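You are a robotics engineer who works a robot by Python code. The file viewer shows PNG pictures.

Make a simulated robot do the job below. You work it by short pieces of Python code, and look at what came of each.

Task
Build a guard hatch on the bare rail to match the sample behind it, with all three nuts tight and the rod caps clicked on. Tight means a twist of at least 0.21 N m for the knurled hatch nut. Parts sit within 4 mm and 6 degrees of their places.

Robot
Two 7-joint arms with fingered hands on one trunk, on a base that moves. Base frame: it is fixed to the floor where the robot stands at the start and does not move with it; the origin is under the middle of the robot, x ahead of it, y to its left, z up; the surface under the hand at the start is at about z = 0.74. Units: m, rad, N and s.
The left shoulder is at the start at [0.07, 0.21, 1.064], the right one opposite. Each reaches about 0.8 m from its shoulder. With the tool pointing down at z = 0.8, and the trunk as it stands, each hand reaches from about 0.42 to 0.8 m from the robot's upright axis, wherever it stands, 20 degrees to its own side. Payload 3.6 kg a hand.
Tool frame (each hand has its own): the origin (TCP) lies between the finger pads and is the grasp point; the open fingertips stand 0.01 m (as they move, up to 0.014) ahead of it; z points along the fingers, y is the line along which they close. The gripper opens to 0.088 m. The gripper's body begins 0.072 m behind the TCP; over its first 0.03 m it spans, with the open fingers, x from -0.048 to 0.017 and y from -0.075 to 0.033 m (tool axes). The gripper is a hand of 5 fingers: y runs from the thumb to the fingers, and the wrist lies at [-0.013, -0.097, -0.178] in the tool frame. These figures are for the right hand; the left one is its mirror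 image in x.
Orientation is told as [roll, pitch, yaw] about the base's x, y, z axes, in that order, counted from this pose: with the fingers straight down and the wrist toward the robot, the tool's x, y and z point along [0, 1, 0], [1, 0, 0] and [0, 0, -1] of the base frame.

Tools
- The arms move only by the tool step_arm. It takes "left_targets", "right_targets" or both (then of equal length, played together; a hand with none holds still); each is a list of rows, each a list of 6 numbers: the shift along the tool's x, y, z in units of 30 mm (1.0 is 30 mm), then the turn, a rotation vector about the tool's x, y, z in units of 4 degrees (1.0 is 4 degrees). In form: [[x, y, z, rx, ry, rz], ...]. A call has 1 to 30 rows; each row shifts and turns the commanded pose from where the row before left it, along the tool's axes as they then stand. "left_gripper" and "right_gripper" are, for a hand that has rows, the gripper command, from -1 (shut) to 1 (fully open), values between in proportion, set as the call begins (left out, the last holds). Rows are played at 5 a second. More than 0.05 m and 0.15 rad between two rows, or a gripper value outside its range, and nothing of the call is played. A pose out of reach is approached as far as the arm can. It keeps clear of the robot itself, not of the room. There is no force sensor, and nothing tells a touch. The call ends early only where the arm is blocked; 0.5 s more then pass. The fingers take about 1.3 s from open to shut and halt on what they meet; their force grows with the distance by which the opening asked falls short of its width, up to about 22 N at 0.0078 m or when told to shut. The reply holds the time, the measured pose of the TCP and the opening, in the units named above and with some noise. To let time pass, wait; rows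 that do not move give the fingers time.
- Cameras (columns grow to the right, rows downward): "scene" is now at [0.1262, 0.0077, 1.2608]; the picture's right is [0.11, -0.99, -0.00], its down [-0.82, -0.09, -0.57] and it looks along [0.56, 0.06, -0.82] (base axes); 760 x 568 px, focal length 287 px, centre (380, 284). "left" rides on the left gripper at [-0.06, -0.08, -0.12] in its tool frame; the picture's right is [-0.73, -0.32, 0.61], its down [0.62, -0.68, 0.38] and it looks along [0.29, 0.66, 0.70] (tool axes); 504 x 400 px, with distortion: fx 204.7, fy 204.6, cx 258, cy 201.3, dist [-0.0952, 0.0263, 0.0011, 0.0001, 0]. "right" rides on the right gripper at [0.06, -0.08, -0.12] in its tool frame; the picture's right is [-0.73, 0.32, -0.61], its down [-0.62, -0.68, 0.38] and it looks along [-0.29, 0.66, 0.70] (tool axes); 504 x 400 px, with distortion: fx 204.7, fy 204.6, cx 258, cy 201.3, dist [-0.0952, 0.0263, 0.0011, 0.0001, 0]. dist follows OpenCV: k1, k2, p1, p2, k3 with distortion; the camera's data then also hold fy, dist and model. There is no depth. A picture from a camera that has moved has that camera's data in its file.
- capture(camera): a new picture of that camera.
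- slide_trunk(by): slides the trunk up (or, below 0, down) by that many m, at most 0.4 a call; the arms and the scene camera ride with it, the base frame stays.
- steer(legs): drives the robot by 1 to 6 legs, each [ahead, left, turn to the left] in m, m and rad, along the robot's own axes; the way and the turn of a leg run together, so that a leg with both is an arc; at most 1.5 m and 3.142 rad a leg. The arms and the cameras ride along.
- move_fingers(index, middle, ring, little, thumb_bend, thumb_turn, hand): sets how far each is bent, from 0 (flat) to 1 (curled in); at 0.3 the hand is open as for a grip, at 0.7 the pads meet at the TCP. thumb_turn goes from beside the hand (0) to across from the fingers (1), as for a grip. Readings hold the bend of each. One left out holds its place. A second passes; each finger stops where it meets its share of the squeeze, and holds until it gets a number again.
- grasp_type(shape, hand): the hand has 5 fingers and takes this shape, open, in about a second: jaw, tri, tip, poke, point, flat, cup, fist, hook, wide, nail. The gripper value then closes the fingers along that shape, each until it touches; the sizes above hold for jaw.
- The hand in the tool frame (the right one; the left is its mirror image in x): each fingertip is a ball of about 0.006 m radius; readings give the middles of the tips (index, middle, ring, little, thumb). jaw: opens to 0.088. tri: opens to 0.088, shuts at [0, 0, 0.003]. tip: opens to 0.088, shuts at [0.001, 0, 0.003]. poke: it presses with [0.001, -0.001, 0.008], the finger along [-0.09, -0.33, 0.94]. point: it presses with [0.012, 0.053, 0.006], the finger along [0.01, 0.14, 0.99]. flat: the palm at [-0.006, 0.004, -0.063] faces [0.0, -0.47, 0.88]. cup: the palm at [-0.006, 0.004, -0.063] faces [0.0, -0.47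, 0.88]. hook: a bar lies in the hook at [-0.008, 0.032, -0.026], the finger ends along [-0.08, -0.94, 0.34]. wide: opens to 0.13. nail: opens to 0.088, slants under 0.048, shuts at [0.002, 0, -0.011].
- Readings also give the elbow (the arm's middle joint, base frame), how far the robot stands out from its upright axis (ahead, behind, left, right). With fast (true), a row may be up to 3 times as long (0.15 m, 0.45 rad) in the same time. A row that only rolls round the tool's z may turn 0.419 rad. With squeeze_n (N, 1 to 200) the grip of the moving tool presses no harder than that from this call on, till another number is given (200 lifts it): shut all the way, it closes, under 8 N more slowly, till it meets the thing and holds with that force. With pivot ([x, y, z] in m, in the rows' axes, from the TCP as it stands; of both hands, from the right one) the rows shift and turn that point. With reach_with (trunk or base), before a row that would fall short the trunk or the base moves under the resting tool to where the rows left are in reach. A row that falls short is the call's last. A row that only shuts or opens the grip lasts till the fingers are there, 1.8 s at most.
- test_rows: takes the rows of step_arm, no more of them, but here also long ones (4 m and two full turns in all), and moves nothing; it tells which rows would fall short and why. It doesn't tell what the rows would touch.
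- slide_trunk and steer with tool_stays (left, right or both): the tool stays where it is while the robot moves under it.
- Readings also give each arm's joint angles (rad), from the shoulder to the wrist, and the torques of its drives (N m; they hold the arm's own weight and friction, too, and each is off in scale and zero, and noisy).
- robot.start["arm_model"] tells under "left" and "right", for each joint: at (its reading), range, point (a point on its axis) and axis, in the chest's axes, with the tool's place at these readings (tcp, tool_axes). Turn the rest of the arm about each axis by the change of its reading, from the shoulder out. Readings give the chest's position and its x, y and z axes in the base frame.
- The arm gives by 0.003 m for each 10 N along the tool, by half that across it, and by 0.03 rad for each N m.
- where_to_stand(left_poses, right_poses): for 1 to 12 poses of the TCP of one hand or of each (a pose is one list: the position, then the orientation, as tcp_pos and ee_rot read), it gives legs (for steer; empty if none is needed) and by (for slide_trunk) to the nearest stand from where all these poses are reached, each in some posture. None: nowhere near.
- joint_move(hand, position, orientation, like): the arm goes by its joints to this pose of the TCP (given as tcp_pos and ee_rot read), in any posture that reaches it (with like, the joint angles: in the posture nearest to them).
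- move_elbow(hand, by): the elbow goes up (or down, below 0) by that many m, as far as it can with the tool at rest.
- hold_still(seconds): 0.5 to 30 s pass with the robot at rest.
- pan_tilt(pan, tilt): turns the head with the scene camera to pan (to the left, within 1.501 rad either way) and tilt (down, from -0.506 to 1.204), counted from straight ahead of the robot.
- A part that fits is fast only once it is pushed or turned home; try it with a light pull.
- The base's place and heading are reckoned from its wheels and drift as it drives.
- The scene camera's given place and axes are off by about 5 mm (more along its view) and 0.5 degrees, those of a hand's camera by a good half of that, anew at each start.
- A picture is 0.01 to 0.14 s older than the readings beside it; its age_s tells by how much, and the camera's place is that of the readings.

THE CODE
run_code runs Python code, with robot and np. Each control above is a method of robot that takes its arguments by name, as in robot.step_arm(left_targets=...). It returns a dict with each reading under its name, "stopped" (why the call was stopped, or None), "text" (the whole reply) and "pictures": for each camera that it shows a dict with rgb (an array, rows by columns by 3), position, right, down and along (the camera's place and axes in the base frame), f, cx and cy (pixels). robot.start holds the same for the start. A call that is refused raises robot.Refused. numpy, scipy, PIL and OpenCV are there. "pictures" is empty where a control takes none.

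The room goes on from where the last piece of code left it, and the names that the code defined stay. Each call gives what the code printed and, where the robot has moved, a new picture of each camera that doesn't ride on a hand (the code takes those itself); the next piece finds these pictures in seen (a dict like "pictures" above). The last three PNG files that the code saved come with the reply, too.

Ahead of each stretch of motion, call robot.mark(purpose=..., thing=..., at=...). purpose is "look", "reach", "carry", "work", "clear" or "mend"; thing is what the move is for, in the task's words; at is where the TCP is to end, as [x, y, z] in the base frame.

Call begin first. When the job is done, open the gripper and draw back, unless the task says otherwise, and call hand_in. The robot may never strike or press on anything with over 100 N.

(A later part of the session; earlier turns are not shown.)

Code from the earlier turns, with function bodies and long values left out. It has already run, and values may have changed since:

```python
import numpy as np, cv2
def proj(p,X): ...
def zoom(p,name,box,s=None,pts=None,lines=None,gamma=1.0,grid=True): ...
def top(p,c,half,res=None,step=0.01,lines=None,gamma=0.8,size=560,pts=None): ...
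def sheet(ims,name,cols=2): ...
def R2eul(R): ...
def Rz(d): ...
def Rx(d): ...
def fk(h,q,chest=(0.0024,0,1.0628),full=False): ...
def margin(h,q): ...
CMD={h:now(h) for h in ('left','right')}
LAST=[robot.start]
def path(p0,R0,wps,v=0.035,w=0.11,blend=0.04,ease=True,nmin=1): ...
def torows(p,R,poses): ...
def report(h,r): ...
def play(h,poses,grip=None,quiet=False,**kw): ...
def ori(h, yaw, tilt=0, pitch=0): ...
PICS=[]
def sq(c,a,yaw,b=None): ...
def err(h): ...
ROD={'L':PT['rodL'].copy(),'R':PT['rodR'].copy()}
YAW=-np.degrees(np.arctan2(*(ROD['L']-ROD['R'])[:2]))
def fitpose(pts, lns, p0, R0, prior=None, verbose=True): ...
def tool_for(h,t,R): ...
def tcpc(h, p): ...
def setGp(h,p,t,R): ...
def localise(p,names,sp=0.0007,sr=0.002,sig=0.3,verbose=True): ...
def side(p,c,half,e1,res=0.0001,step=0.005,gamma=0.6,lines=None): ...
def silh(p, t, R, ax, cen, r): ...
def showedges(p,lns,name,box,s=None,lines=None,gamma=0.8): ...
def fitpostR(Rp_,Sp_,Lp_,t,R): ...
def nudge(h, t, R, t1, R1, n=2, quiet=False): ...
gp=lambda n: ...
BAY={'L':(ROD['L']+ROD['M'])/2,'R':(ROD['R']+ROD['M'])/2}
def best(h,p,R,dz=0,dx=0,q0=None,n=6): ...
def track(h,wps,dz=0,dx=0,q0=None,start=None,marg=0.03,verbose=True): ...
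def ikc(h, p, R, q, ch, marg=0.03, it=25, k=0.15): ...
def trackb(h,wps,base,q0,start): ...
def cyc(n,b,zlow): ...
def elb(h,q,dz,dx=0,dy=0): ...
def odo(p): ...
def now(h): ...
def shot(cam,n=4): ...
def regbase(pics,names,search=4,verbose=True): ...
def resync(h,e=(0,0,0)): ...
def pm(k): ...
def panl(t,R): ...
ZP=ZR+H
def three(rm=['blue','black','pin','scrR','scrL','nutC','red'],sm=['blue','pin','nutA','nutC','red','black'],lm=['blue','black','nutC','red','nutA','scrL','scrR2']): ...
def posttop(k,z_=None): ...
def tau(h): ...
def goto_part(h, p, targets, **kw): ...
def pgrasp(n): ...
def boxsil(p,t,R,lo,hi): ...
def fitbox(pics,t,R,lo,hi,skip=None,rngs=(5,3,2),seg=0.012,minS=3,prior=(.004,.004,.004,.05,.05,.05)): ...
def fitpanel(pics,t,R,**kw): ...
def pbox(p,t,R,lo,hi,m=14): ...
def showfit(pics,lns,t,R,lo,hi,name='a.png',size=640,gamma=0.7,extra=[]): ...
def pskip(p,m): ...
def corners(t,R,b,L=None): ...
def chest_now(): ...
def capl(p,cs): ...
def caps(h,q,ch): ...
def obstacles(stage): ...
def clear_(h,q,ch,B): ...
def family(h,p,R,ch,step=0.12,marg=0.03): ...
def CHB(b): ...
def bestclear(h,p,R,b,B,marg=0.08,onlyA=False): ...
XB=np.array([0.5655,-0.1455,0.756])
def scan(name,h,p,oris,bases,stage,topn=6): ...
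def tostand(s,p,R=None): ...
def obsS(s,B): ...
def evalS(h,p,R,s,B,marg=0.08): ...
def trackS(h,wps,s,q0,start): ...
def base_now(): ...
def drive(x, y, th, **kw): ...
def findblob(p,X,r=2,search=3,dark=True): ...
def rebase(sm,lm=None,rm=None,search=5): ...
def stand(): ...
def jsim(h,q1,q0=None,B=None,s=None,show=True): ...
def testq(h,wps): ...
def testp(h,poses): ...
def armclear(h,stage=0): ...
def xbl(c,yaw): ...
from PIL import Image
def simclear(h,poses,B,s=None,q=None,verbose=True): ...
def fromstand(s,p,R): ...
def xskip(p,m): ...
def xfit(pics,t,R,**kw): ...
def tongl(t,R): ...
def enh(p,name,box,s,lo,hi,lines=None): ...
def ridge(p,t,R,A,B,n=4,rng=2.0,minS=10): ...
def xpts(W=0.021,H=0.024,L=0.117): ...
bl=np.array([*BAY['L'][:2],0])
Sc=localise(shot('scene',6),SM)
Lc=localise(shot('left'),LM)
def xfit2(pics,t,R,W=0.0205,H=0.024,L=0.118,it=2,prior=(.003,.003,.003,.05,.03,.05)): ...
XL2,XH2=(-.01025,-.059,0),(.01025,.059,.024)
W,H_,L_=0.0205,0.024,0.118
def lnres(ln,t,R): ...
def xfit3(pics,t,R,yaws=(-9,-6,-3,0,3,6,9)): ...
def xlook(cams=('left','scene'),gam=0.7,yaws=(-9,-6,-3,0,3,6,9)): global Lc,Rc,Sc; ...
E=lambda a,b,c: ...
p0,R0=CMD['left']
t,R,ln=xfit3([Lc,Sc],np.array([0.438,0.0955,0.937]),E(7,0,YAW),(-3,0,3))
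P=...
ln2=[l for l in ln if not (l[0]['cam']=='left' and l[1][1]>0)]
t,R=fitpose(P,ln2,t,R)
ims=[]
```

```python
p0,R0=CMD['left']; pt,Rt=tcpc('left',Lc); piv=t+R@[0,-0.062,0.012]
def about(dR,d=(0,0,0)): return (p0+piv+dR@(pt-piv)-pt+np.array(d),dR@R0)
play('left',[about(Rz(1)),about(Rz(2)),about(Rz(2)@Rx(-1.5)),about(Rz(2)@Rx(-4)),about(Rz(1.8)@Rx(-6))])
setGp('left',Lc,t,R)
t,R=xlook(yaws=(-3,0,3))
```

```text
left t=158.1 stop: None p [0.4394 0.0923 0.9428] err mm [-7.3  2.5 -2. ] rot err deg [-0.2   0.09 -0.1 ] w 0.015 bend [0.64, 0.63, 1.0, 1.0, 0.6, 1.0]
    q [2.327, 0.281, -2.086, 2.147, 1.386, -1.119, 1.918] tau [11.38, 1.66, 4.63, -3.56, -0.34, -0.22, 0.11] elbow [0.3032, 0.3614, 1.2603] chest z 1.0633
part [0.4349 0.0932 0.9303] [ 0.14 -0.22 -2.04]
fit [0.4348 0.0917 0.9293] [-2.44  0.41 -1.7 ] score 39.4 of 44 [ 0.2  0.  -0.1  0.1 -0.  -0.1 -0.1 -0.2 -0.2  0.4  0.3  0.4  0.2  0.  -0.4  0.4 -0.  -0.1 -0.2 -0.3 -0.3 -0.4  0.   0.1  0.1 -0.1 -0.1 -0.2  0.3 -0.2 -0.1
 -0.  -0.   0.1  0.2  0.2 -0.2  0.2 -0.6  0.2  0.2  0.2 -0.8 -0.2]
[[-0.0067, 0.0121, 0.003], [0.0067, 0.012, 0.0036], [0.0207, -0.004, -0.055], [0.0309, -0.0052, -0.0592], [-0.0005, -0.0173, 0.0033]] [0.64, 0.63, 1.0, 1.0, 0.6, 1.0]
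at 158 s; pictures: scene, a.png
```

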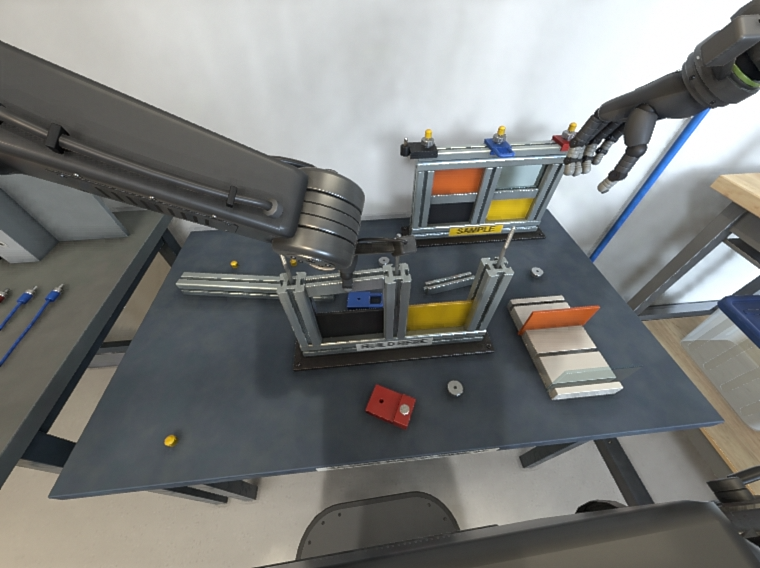

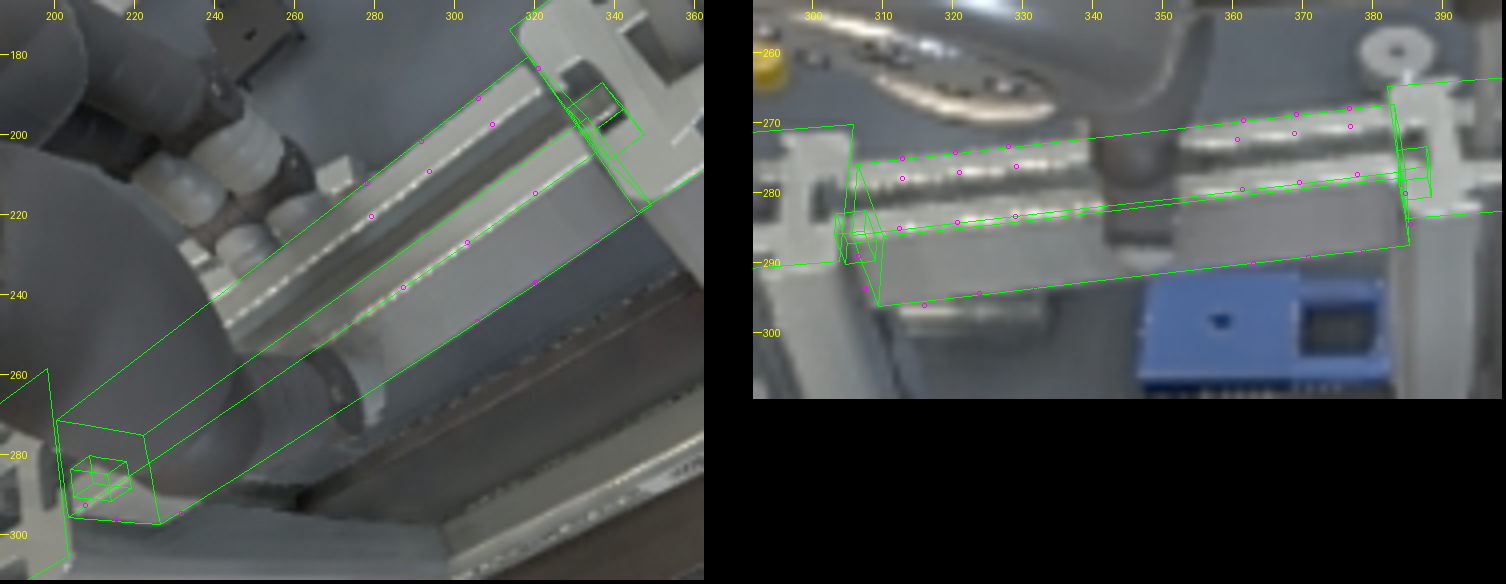

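```python
setGp('left',Lc,t,R)
tg=[(bl+[-0.0008,-0.0003,0.920],E(0,0,-2.2)),(bl+[-0.0008,-0.0003,0.866],E(0,0,-2.2))]
wp=[tool_for('left',*a) for a in tg]; print([np.round(np.degrees(R2eul(w[1])),1) for w in wp])
q=simclear('left',path(*now('left'),wp,v=0.015),obstacles(0)[:6])
if min(1,1):
    goto_part('left',Lc,tg,v=0.012,w=0.03,blend=0.005)
    t,R=xlook(yaws=(-3,0,3))
    zoom(Lc,'b.png',(180,150,400,340),5,gamma=0.6)
```

```text
[array([ 1.7, -0.8,  0.9]), array([ 1.7, -0.8,  0.9])]
[(0, 0.32, 31, 'palm/rodL'), (0, 0.34, 31, 'palm/rodL'), (0, 0.35, 25, 'palm/postL'), (0, 0.36, 19, 'palm/postL'), (0, 0.35, 15, 'palm/postL'), (0, 0.35, 14, 'palm/postL')] 
 q [ 2.24  0.17 -2.22  2.15  1.21 -1.07  2.07]
left t=160.2 stop: None p [0.4409 0.0946 0.8795] err mm [-7.7  3.5 -2. ] rot err deg [-0.02  0.12 -0.16] w 0.015 bend [0.64, 0.64, 1.0, 1.0, 0.6, 1.0]
    q [2.166, 0.222, -2.138, 2.152, 1.19, -1.168, 2.03] tau [11.39, 1.51, 4.19, -2.97, -0.49, -0.46, 0.14] elbow [0.3326, 0.3425, 1.2218] chest z 1.0625
part [0.4365 0.0945 0.8662] [ 0.2 -0.  -2.3]
fit [0.4365 0.0938 0.8658] [-2.55 -0.03 -2.28] score 28.9 of 40 [ 0.2  0.1  0.1  0.1  0.2  0.2 -0.1 -0.2 -0.2  0.4  0.4  0.5 -0.2  0.  -0.1  0.  -0.6 -0.7 -0.8 -0.8 -0.8 -0.  -0.  -0.  -0.7 -0.6 -0.5  1.   0.4  0.6  0.4
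 -0.6 -1.4  0.5  0.1  0.1  0.1  0.  -1.   0. ]
[[-0.0067, 0.0121, 0.003], [0.0067, 0.012, 0.0036], [0.0207, -0.004, -0.055], [0.0309, -0.0052, -0.0592], [-0.0005, -0.0173, 0.0033]] [0.64, 0.64, 1.0, 1.0, 0.6, 1.0]
at 160 s; pictures: scene, a.png, b.png
```

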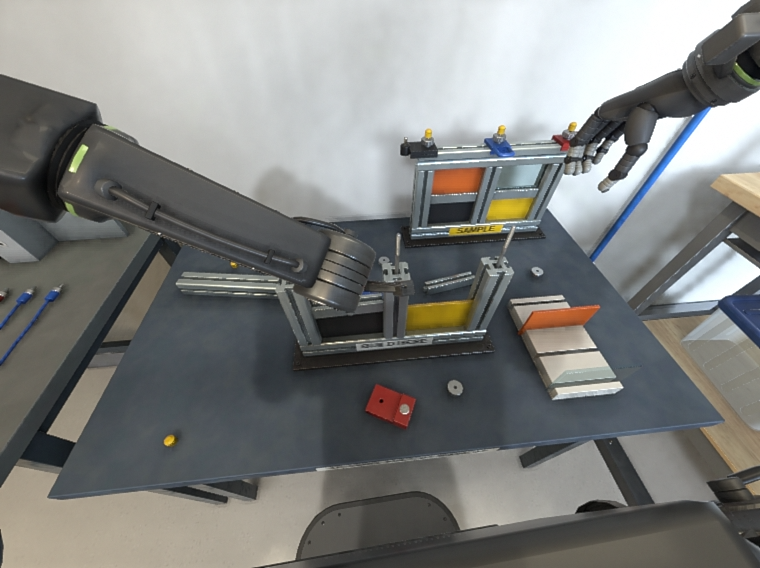

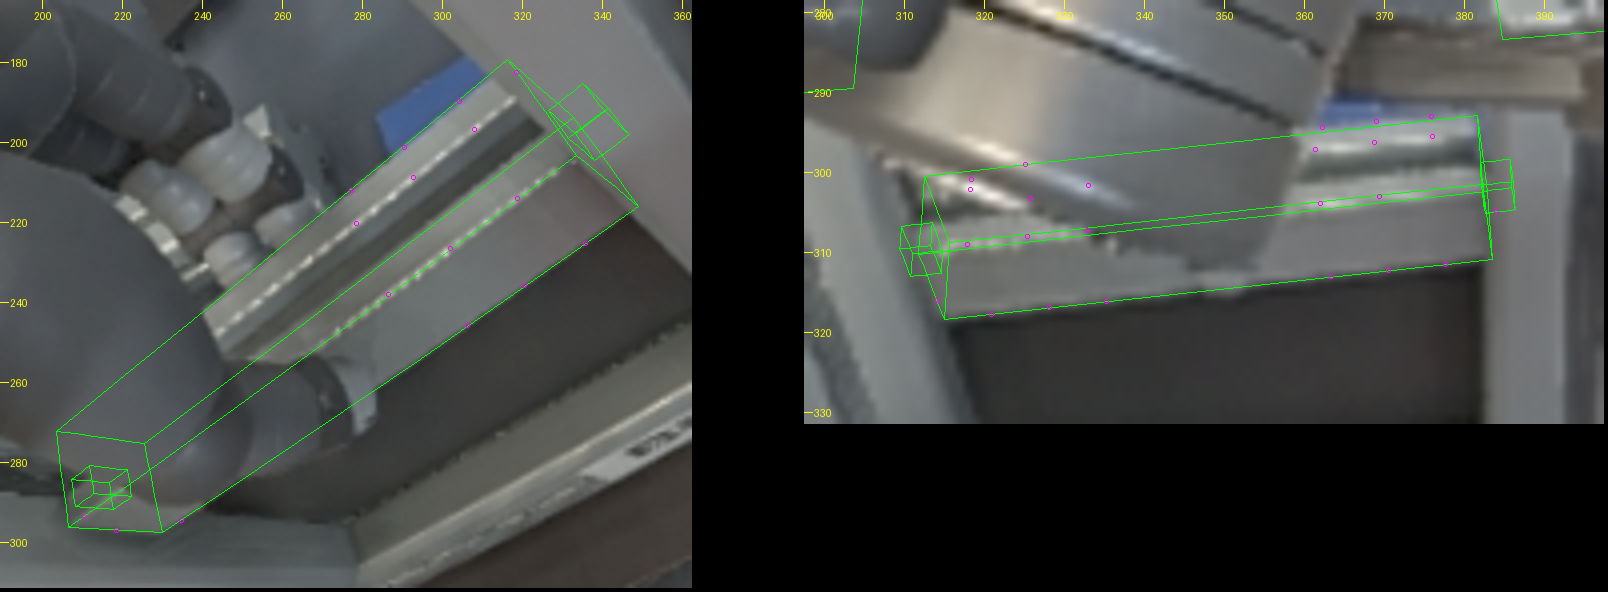

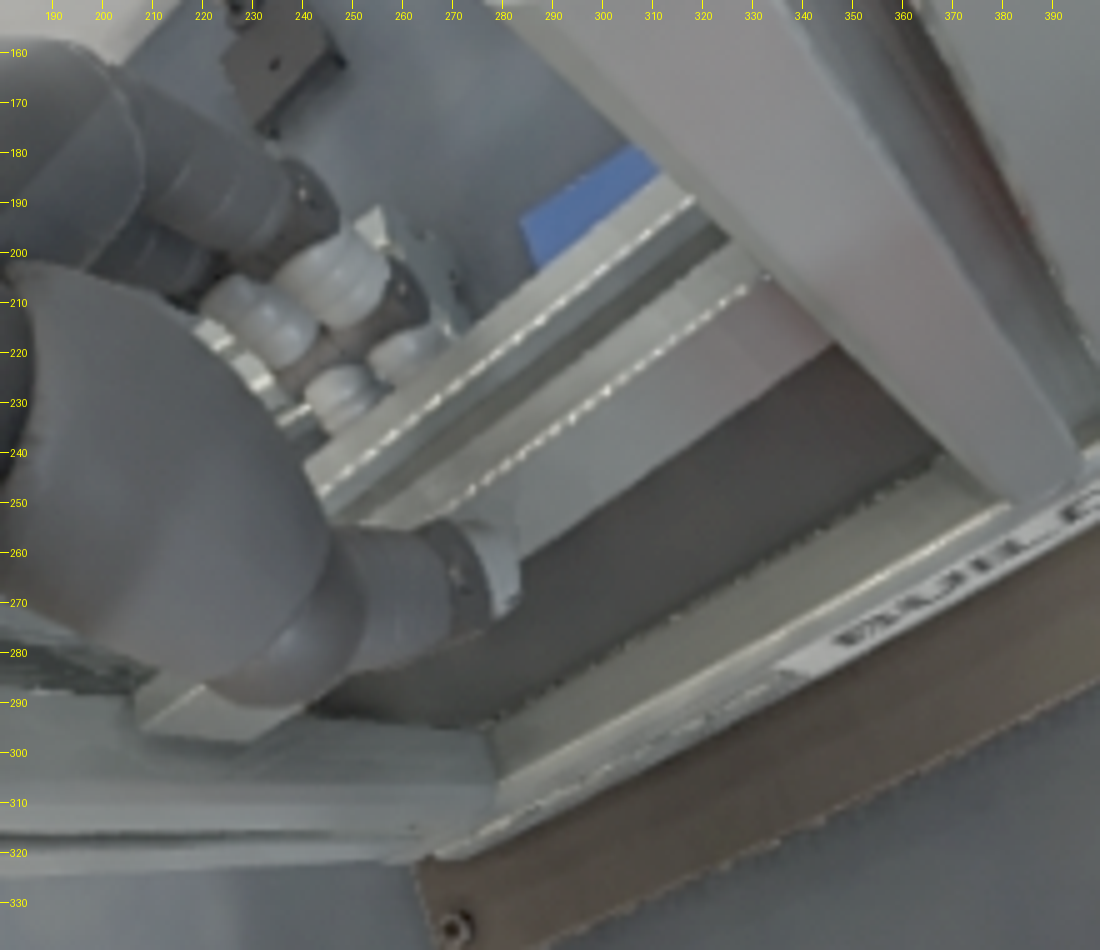

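```python
p0,R0=CMD['left']
r=play('left',[(p0+[0,0,-0.003],Rx(0.7)@R0),(p0+[0,0,-0.006],Rx(1.2)@R0),(p0+[0,0,-0.009],Rx(1.2)@R0),(p0+[0,0,-0.0125],Rx(1.2)@R0)])
t,R=xlook(yaws=(-2,0,2))
```

```text
left t=161.2 stop: None p [0.442  0.0943 0.8726] err mm [-6.6  3.2  3.6] rot err deg [-0.26 -0.13 -0.07] w 0.0155 bend [0.65, 0.64, 1.0, 1.0, 0.6, 1.0]
    q [2.147, 0.201, -2.152, 2.143, 1.171, -1.178, 2.04] tau [8.44, 0.53, 2.11, -2.0, 0.16, -0.08, 0.06] elbow [0.3385, 0.3375, 1.2158] chest z 1.0628
part [0.4361 0.0941 0.8582] [ 1.14 -0.03 -2.24]
fit [0.436  0.093  0.8592] [-1.07  0.09 -2.3 ] score 27.3 of 37 [ 0.4  0.3  0.1  0.2  0.   0.  -0.1 -0.2 -0.2  0.4  0.4  0.4 -0.4  0.2 -0.4 -0.7 -1.4 -0.6 -1.1 -1.  -0.2 -0.2 -0.2  1.2 -0.8 -0.1 -0.   0.1  0.4  1.5  0.1
  0.1  0.1  0.2 -0.6 -0.  -0.1]
[[-0.0067, 0.0121, 0.003], [0.0067, 0.012, 0.0036], [0.0207, -0.004, -0.055], [0.0309, -0.0052, -0.0592], [-0.0001, -0.0179, 0.0018]] [0.65, 0.64, 1.0, 1.0, 0.6, 1.0]
at 161 s; pictures: scene, a.png
```

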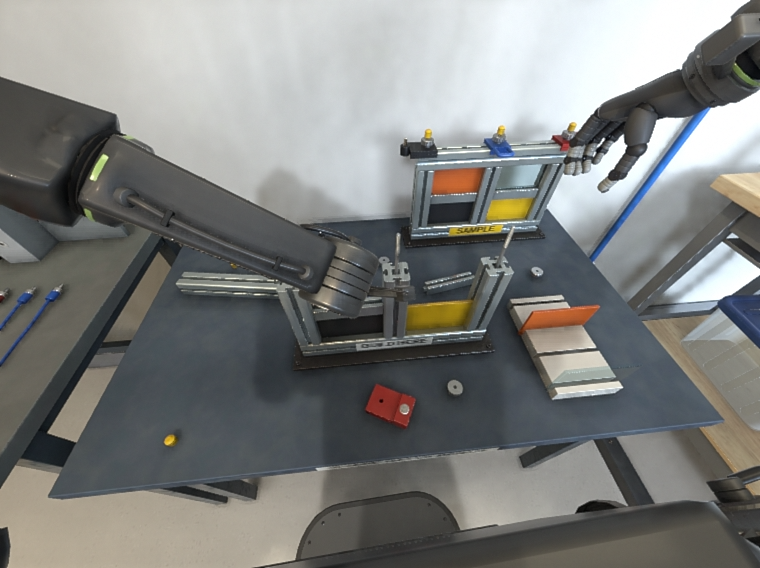

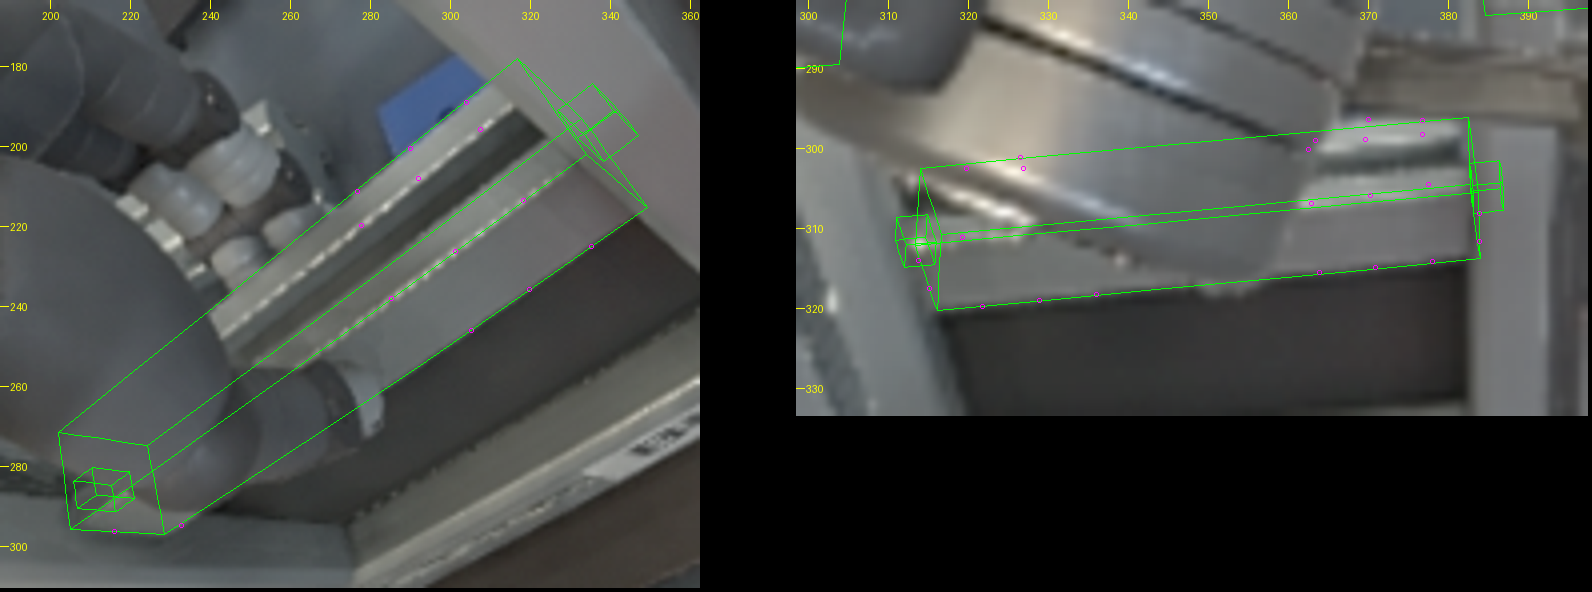

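```python
RM=['nutA','nutB','nutC','red','scrR','scrR2']
Rc=localise(shot('right'),RM)
Image.fromarray(Rc['rgb']).resize((1008,800),Image.LANCZOS).save('c.png')
e1=Rz(YAW)@[0,-1,0]
print(len(PICS) if not isinstance(PICS,dict) else list(PICS)[-5:])
```

```text
loc right 4 [-0.3 -0.   0.2] [0.01 0.02 0.03] res [0.2 0.2 0.4 0.3]
132
at 161 s; pictures: c.png
```

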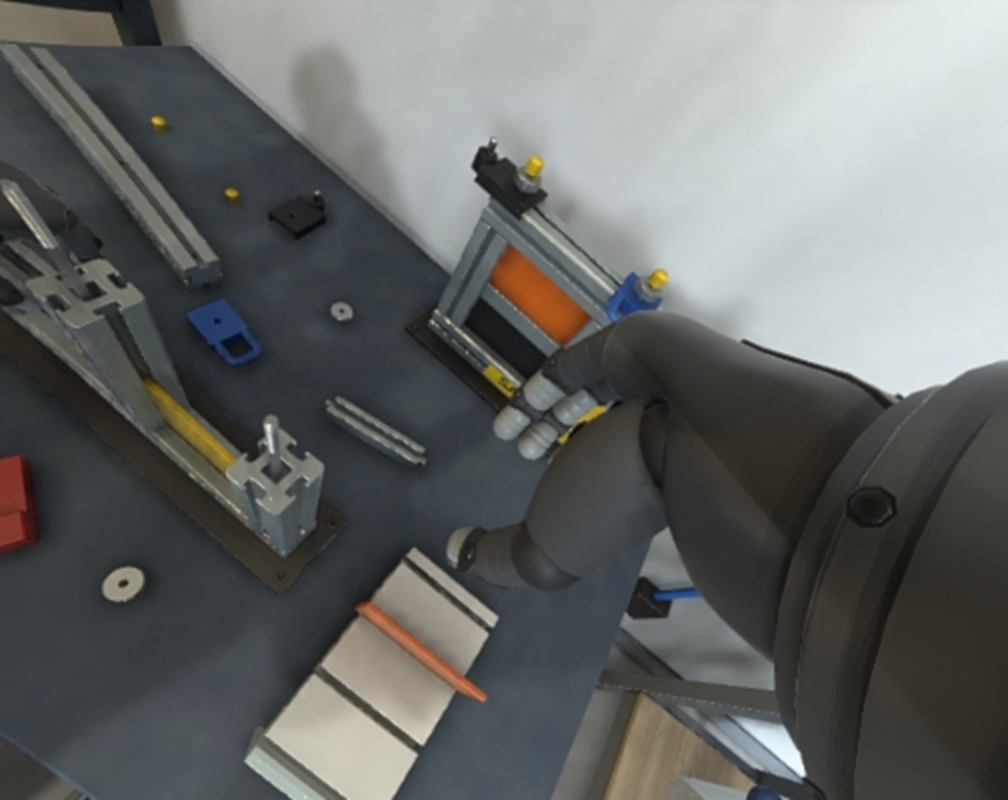

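```python
ex=Rz(YAW)@[1,0,0]
cS=np.array([0.7575,-0.188,0.87])
# best earlier hand-camera pictures of the sample
def bestpics(X,n=4,cams=('left','right')):
    o=[]
    for i,p in enumerate(PICS):
        if p['cam'] not in cams: continue
        q=proj(p,X)[0]; d=np.array(X)-p['position']
        if d@p['along']>0 and 40<q[0]<p['rgb'].shape[1]-40 and 40<q[1]<p['rgb'].shape[0]-40: o.append((round(float(np.linalg.norm(d)),3),i,p['cam'],np.round(q).tolist(),np.round(p['position'],2).tolist()))
    return sorted(o)[:n]
for a in bestpics(cS,10): print(a)
ims=[side(p,cS-ex*0.0103,(0.1,0.13),e1,res=0.0003,step=0.01) for p in (Sc,Lc,Rc)]
sheet(ims,'a.png',3)
cY=np.array([*BAY['R'][:2],0.85])
sheet([side(p,cY-ex*0.0025,(0.07,0.03),e1,res=0.0002,step=0.005) for p in (Sc,Rc)]+[side(p,bl+[0,0,0.86]-ex*0.0103,(0.07,0.03),e1,res=0.0002,step=0.005) for p in (Sc,Lc)],'b.png',2)
```

```text
(0.3, 35, 'right', [185.0, 185.0], [0.57, -0.33, 1.06])
(0.447, 64, 'right', [349.0, 149.0], [0.35, -0.2, 1.05])
(0.45, 49, 'right', [338.0, 140.0], [0.35, -0.19, 1.07])
(0.451, 55, 'right', [344.0, 146.0], [0.35, -0.2, 1.07])
(0.452, 52, 'right', [341.0, 143.0], [0.35, -0.19, 1.07])
(0.453, 45, 'right', [332.0, 139.0], [0.35, -0.18, 1.06])
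(0.454, 61, 'right', [346.0, 156.0], [0.35, -0.2, 1.06])
(0.455, 46, 'right', [332.0, 139.0], [0.35, -0.18, 1.07])
(0.455, 58, 'right', [343.0, 153.0], [0.35, -0.19, 1.06])
(0.458, 42, 'right', [330.0, 143.0], [0.35, -0.18, 1.08])
at 161 s; pictures: b.png
```

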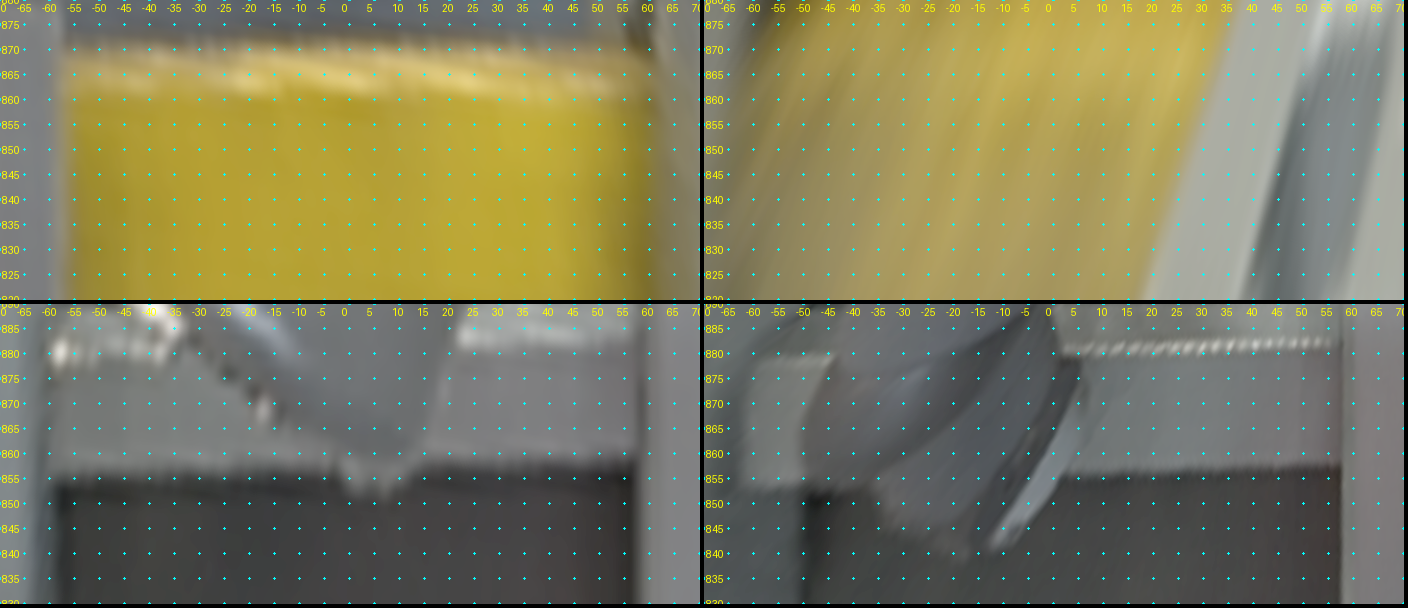

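```python
ims=[side(p,cS-ex*0.0103,(0.09,0.11),e1,res=0.0004,step=0.01) for p in (Sc,PICS[35],PICS[64])]
sheet(ims,'c.png',3)
zoom(PICS[35],'a.png',(100,100,300,280),5,gamma=0.8)
```

```text
at 161 s; pictures: c.png, a.png
```

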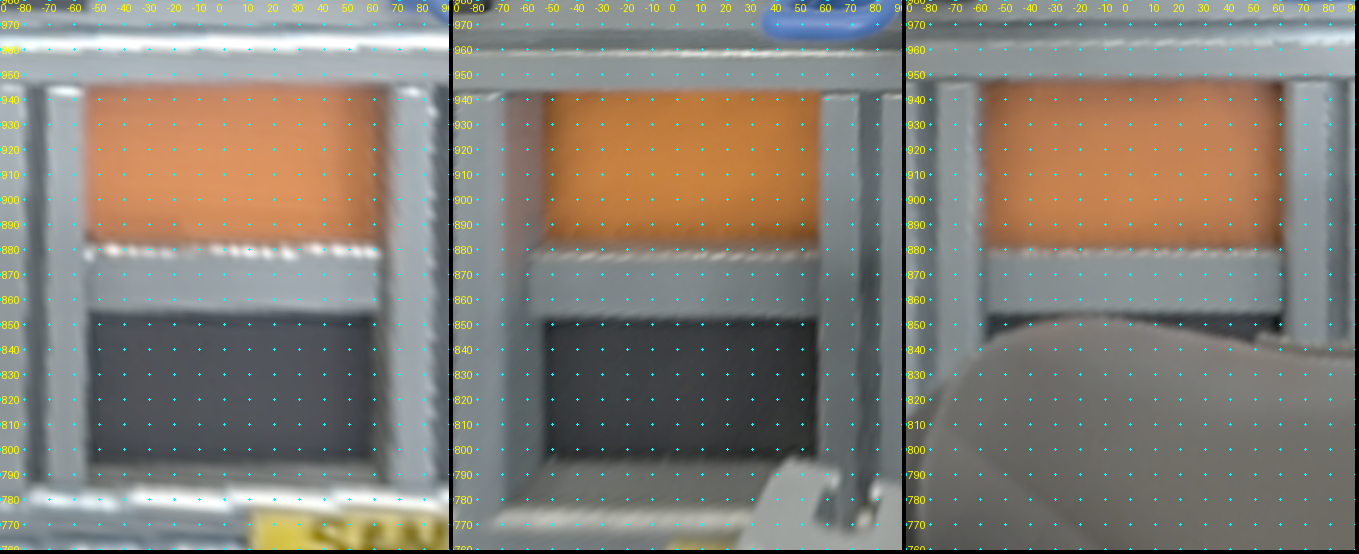

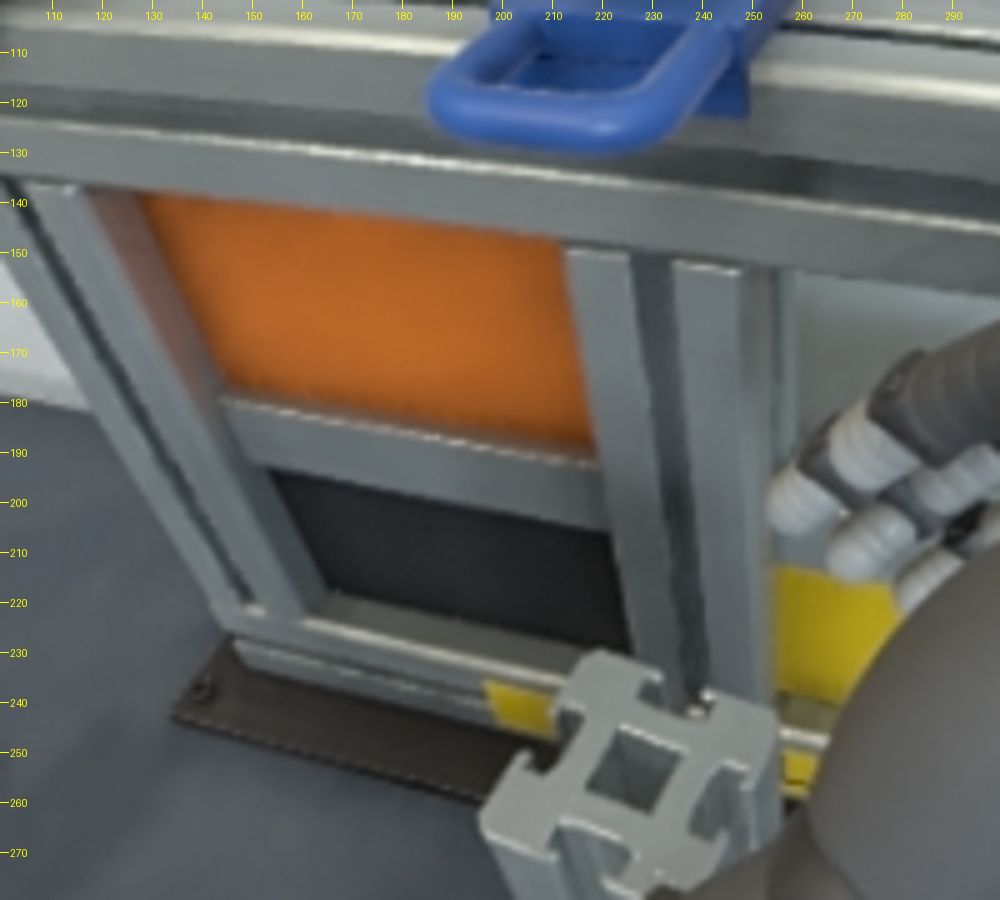

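```python
ey=Rz(YAW)@[0,1,0]
cF=np.array([*ROD['L'][:2],0.865])-ey*0.0207
ims=[side(Lc,cF,(0.03,0.035),ex,res=0.0001,step=0.005,gamma=0.6)]
prevL=[p for p in PICS if p['cam']=='left'][-2]
ims.append(side(prevL,cF,(0.03,0.035),ex,res=0.0001,step=0.005,gamma=0.6))
sheet(ims,'a.png',2)
zoom(Lc,'b.png',(170,260,300,340),10,gamma=0.6)
```

```text
at 161 s; pictures: a.png, b.png
```

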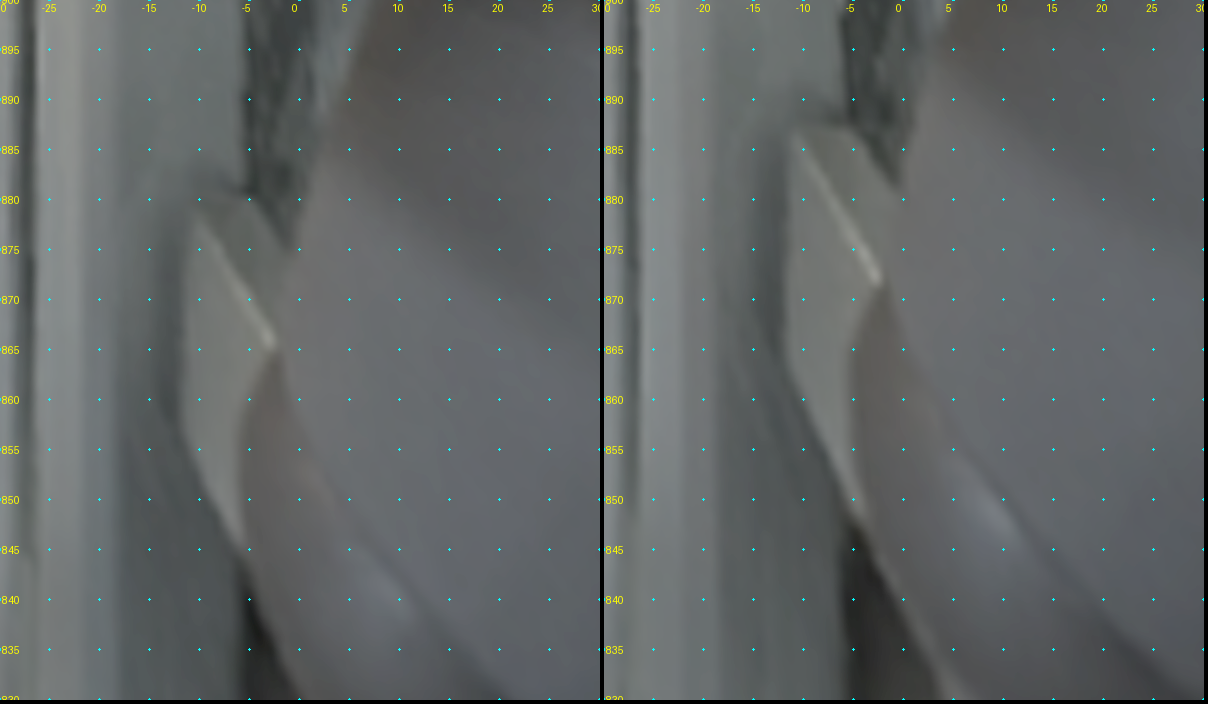

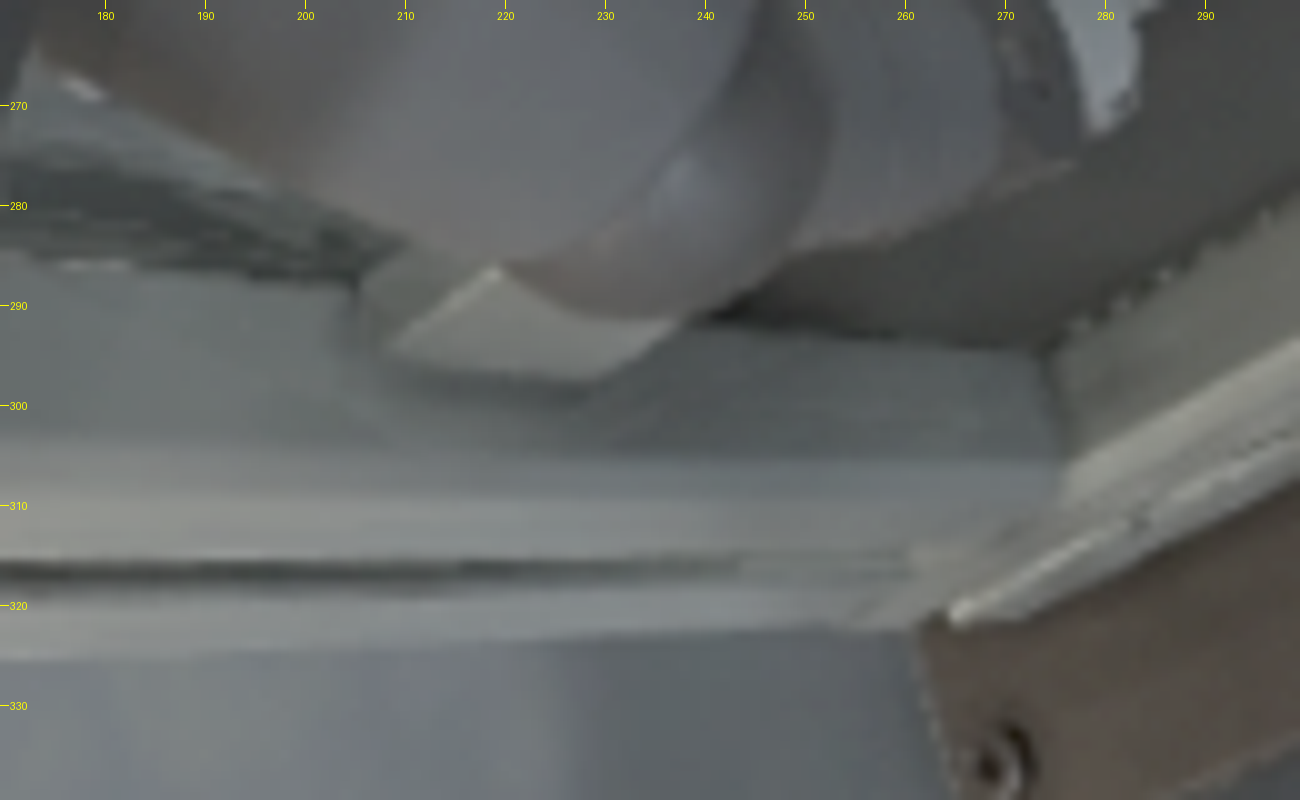

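```python
s=stand(); print(s)
B0=obstacles(0)
for tl in (0,4,7,10):
    for pt_ in (-10,-14,-18):
        Rg=ori('right',8.3,tl,pt_); sh=Rz(8.3)@[0,0.006,0]
        a=evalS('right',np.array([*XB[:2],0.76])+sh,Rg,s,[b for b in B0 if b[0]!='table'])
        b=evalS('right',np.array([*BAY['R'][:2],0.876])+[0,0.006,0],ori('right',YAW,tl,pt_),s,B0[:6])
        print(tl,pt_,a,'|',b[:2] if b else None)
ims=[top(p,np.array([*XB[:2],0.7655]),(0.085,0.04),lines=xbl(np.array([*XB[:2],0.7655]),8.3),size=900) for p in (Sc,Rc)]
sheet(ims,'a.png',1)
```

```text
(np.float64(0.0014166534067472222), np.float64(0.0910730040459301), np.float64(-0.4539920161123812), -0.0006999999999999229)
0 -10 ('clear -5..8 fore2/postR', 'marg 0.57', array([ 1.6 ,  0.85, -1.97,  1.65,  1.19, -0.84,  0.85]), '0/26') | ('clear 17..17 palm/postR', 'marg 0.22')
0 -14 ('clear 0..19 fore2/postR', 'marg 0.55', array([ 1.64,  0.8 , -2.02,  1.59,  1.32, -0.86,  0.77]), '12/23') | ('clear 17..17 palm/postR', 'marg 0.27')
0 -18 ('clear 7..27 fore2/postR', 'marg 0.51', array([ 1.66,  0.76, -2.04,  1.52, -1.71,  0.9 , -2.44]), '20/22') | ('clear 17..17 palm/postR', 'marg 0.32')
4 -10 ('clear 2..12 fore2/postR', 'marg 0.59', array([ 1.56,  0.88, -1.91,  1.63, -1.9 ,  0.82, -2.34]), '9/26') | ('clear 12..12 palm/postR', 'marg 0.21')
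4 -14 ('clear 8..23 fore2/postR', 'marg 0.57', array([ 1.6 ,  0.83, -1.97,  1.57,  1.37, -0.84,  0.73]), '23/25') | ('clear 12..12 palm/postR', 'marg 0.26')
4 -18 ('clear 14..33 fore2/postR', 'marg 0.52', array([ 1.63,  0.79, -2.  ,  1.51, -1.66,  0.88, -2.48]), '24/24') | ('clear 12..12 palm/postR', 'marg 0.32')
7 -10 ('clear 7..16 fore2/postR', 'marg 0.62', array([ 1.53,  0.9 , -1.88,  1.62, -1.85,  0.79, -2.38]), '24/28') | ('clear 8..8 palm/postR', 'marg 0.21')
7 -14 ('clear 14..26 fore2/postR', 'marg 0.57', array([ 1.55,  0.86, -1.9 ,  1.56,  1.4 , -0.84,  0.69]), '26/26') | ('clear 8..8 palm/postR', 'marg 0.26')
7 -18 ('clear 20..35 fore2/postR', 'marg 0.53', array([ 1.58,  0.81, -1.93,  1.5 ,  1.5 , -0.88,  0.63]), '24/24') | ('clear 8..8 palm/postR', 'marg 0.31')
10 -10 ('clear 14..20 upper/rack', 'marg 0.64', array([ 1.49,  0.91, -1.83,  1.61,  1.34, -0.78,  0.72]), '30/30') | ('clear 4..4 palm/postR', 'marg 0.20')
10 -14 ('clear 20..31 fore2/postR', 'marg 0.59', array([ 1.53,  0.87, -1.87,  1.55,  1.44, -0.82,  0.66]), '28/28') | ('clear 4..4 palm/postR', 'marg 0.25')
10 -18 ('clear 26..39 fore2/postR', 'marg 0.58', array([ 1.6 ,  0.82, -1.98,  1.48,  1.58, -0.83,  0.6 ]), '25/25') | ('clear 4..4 palm/postR', 'marg 0.30')
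at 161 s; pictures: a.png
```

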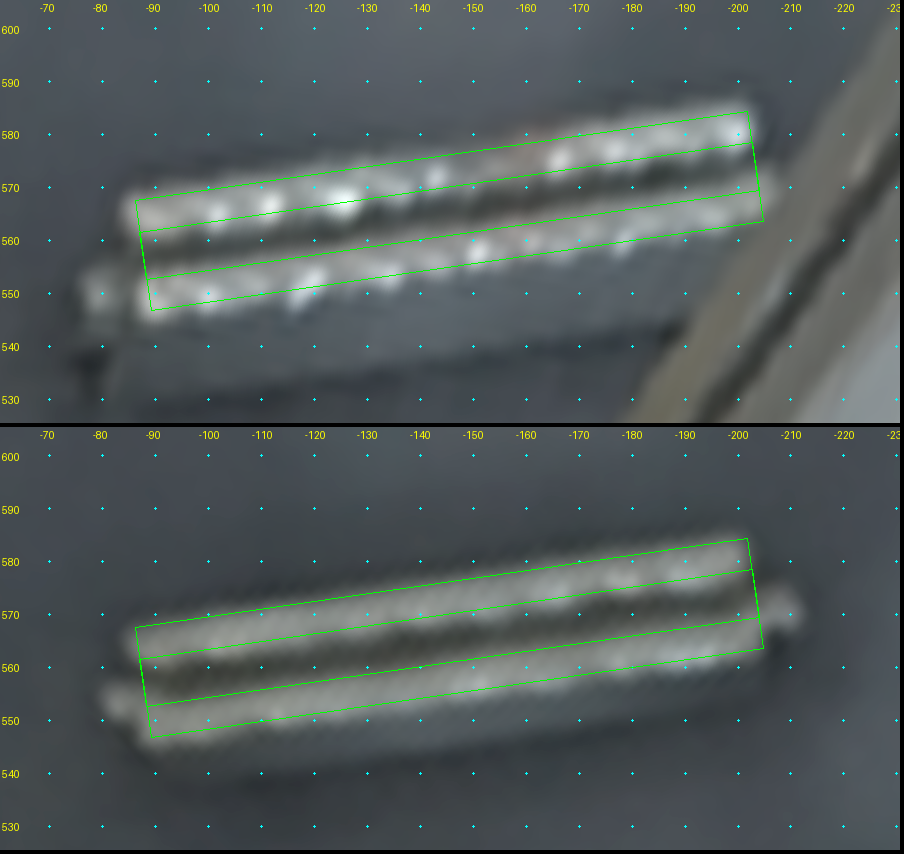

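```python
Rx2=ori('right',8.3,7,-15); gx2=np.array([*XB[:2],0.7595])+Rz(8.3)@[0.003,0.007,0]
def fam(h,p,R,s=None,marg=0.03):
    s=s or stand(); a,b=tostand(s,p,R); ch=CHB((0,0,s[3])); F=[q for q in family(h,a,b,ch) if margin(h,q)>marg]; Bs=obsS(s,B0); out=[]
    for q in sorted(F,key=lambda q:q[0]):
        pts=fk(h,q,ch,True)[2]; c=clear_(h,q,ch,Bs); out.append((np.round(q,2).tolist(),round(float(margin(h,q)),2),round(c[0]*1000),c[1],np.round(fromstand0(s,pts[3]),2).tolist()))
    return out
def fromstand0(s,p): return np.array([s[0],s[1],0])+Rz(s[2])@np.array(p)
for o in fam('right',gx2,Rx2)[::2]: print(o)
print()
for o in fam('right',*now('right'))[::2]: print(o)
p0,R0=CMD['right']
for wps in ([(gx2+[0.0,-0.02,0.27],Rx2),(gx2+[0,0,0.04],Rx2)],[(np.array([0.42,-0.30,1.08]),ori('right',0,10,0)),(gx2+[0.0,-0.02,0.27],Rx2),(gx2+[0,0,0.04],Rx2)]):
    poses=path(p0,R0,wps,v=0.04); r=robot.test_rows(right_targets=torows(p0,R0,poses)); print(len(poses),r['text'])
```

```text
([0.82, 0.7, -0.76, 1.53, 0.95, -1.38, 0.44], 0.03, 14, 'fore2/postR', [0.26, -0.3, 0.91])
([0.89, 0.75, -0.89, 1.53, 1.01, -1.32, 0.48], 0.1, 16, 'fore2/postR', [0.27, -0.31, 0.93])
([0.96, 0.79, -1.01, 1.53, 1.07, -1.26, 0.52], 0.16, 18, 'fore2/postR', [0.27, -0.32, 0.94])
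([1.05, 0.82, -1.14, 1.53, 1.13, -1.2, 0.55], 0.22, 19, 'fore2/postR', [0.27, -0.33, 0.96])
([1.13, 0.84, -1.27, 1.53, 1.18, -1.14, 0.58], 0.28, 21, 'fore2/postR', [0.28, -0.33, 0.98])
([1.22, 0.85, -1.41, 1.53, 1.23, -1.08, 0.61], 0.34, 22, 'fore2/postR', [0.28, -0.33, 0.99])
([1.31, 0.86, -1.54, 1.53, 1.28, -1.02, 0.63], 0.39, 23, 'fore2/postR', [0.28, -0.34, 1.01])
([1.4, 0.86, -1.67, 1.53, 1.34, -0.96, 0.65], 0.45, 25, 'fore2/postR', [0.29, -0.33, 1.02])
([1.49, 0.85, -1.8, 1.53, 1.39, -0.9, 0.66], 0.52, 26, 'fore2/postR', [0.29, -0.33, 1.04])
([1.58, 0.83, -1.94, 1.53, 1.44, -0.83, 0.68], 0.58, 27, 'fore2/postR', [0.3, -0.33, 1.05])
([1.66, 0.8, -2.07, 1.53, 1.5, -0.77, 0.69], 0.5, 27, 'fore2/postR', [0.3, -0.32, 1.07])
([1.74, 0.77, -2.19, 1.53, 1.57, -0.7, 0.69], 0.37, 28, 'fore2/postR', [0.3, -0.32, 1.09])
([1.81, 0.73, -2.31, 1.53, 1.64, -0.63, 0.69], 0.25, 29, 'fore2/postR', [0.31, -0.31, 1.1])
([1.87, 0.68, -2.43, 1.53, 1.72, -0.56, 0.67], 0.14, 30, 'fore2/postR', [0.31, -0.3, 1.12])

([-0.56, 1.83, 1.06, 1.88, 1.85, -1.38, 0.49], 0.03, 139, 'palm/rodR', [0.13, -0.41, 1.14])
([-0.34, 1.87, 0.79, 1.88, 1.91, -1.31, 0.46], 0.11, 139, 'palm/rodR', [0.12, -0.41, 1.16])
([-0.15, 1.96, 0.54, 1.88, 2.0, -1.21, 0.42], 0.21, 139, 'palm/rodR', [0.11, -0.4, 1.19])
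([-0.02, 2.08, 0.31, 1.88, 2.13, -1.08, 0.34], 0.34, 139, 'palm/rodR', [0.1, -0.38, 1.22])
([0.04, 2.24, 0.13, 1.88, 2.31, -0.94, 0.22], 0.32, 139, 'palm/rodR', [0.09, -0.36, 1.26])
([0.06, 2.32, 0.06, 1.88, 2.42, -0.88, 0.15], 0.24, 139, 'palm/rodR', [0.08, -0.34, 1.28])
([2.58, 1.31, -2.07, 1.88, -1.29, 1.38, -2.65], 0.03, 139, 'palm/rodR', [0.13, -0.41, 1.14])
([2.69, 1.29, -2.2, 1.88, -1.26, 1.35, -2.66], 0.06, 139, 'palm/rodR', [0.13, -0.41, 1.15])
([2.8, 1.27, -2.34, 1.88, -1.23, 1.31, -2.68], 0.1, 139, 'palm/rodR', [0.12, -0.41, 1.16])
([2.9, 1.24, -2.47, 1.88, -1.19, 1.26, -2.69], 0.07, 139, 'palm/rodR', [0.12, -0.4, 1.17])
11 every row is in reach
right fingertips at the last pose, as now bent (base frame): [[0.591, -0.123, 0.789], [0.593, -0.137, 0.787], [0.595, -0.152, 0.789], [0.602, -0.164, 0.797], [0.542, -0.136, 0.803]]
14 every row is in reach
right fingertips at the last pose, as now bent (base frame): [[0.592, -0.123, 0.789], [0.593, -0.137, 0.787], [0.596, -0.152, 0.788], [0.602, -0.164, 0.797], [0.542, -0.136, 0.803]]
at 161 s; pictures: scene
```

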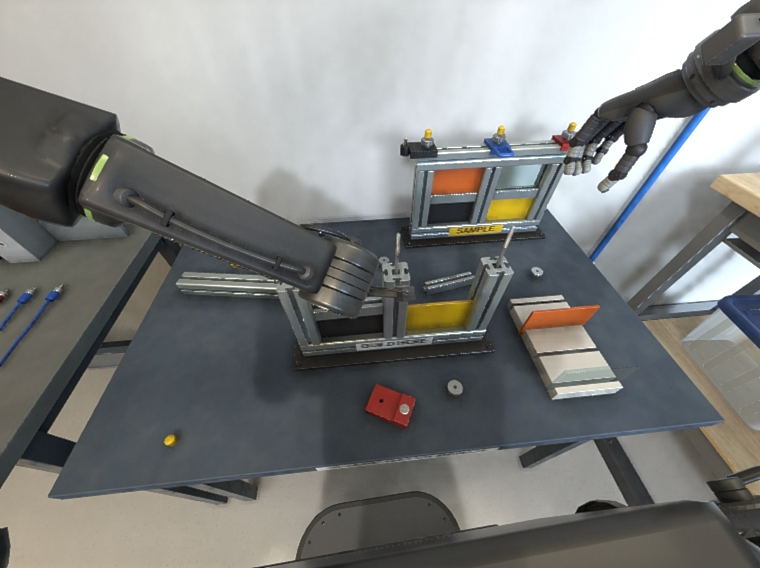

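```python
def pad(ps,n,start=None,lead=0):
    ps=[start]*lead+list(ps); return ps+[ps[-1]]*(n-len(ps))
def play2(PL,PR,gL=None,gR=None,test=False,**kw):
    n=max(len(PL),len(PR)); PL=pad(PL,n); PR=pad(PR,n)
    a={'left_targets':torows(*CMD['left'],PL),'right_targets':torows(*CMD['right'],PR)}
    if test: return n,robot.test_rows(**a)['text'].split('\n')[0]
    if gL is not None: a['left_gripper']=float(gL)
    if gR is not None: a['right_gripper']=float(gR)
    r=robot.step_arm(**a,**kw); CMD['left']=PL[-1]; CMD['right']=PR[-1]; LAST[0]=r
    if r['stopped']: print('STOPPED',r['text'])
    report('left',r); report('right',r); return r
p0,R0=CMD['left']; pu=p0+[0,0,0.005]
parkL=(np.array([0.43,0.21,1.075]),ori('left',-15,0,0))
PL=[(p0+[0,0,0.003],R0),(pu,R0),(pu,R0)]+path(pu,R0,[(pu+[0,-0.004,0.175],R0),parkL],v=0.035,blend=0.03)
p1,R1=CMD['right']
hovR=(gx2+[0,0,0.075],Rx2)
PR=path(p1,R1,[(gx2+[0.0,-0.02,0.29],Rx2),(gx2+[0,0,0.15],Rx2),hovR],v=0.035)
print(len(PL),len(PR),play2(PL,PR,test=True))
print([o[0][:2] for o in fam('right',*hovR)][::4])
q=simclear('left',PL,B0[:6])
```

```text
13 12 (13, 'every row is in reach')
[[-1.08, 2.44], [1.27, 0.87], [1.45, 0.89], [1.63, 0.88], [1.81, 0.85], [1.97, 0.77], [2.09, 0.67]]
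[(0, 0.3, 18, 'palm/postL'), (0, 0.31, 18, 'palm/postL'), (0, 0.32, 18, 'palm/postL'), (0, 0.32, 21, 'palm/postL'), (0, 0.32, 37, 'palm/rodL'), (0, 0.31, 38, 'palm/rodL'), (0, 0.3, 52, 'palm/rodL'), (0, 0.27, 74, 'palm/rodL'), (0, 0.28, 82, 'palm/rodL'), (0, 0.31, 78, 'palm/rodL'), (0, 0.31, 83, 'palm/rodL'), (0, 0.29, 93, 'palm/rodL'), (0, 0.27, 100, 'palm/rodL')] 
 q [ 2.59  0.82 -2.04  2.17  1.75 -1.14  1.04]
at 161 s; pictures: scene
```

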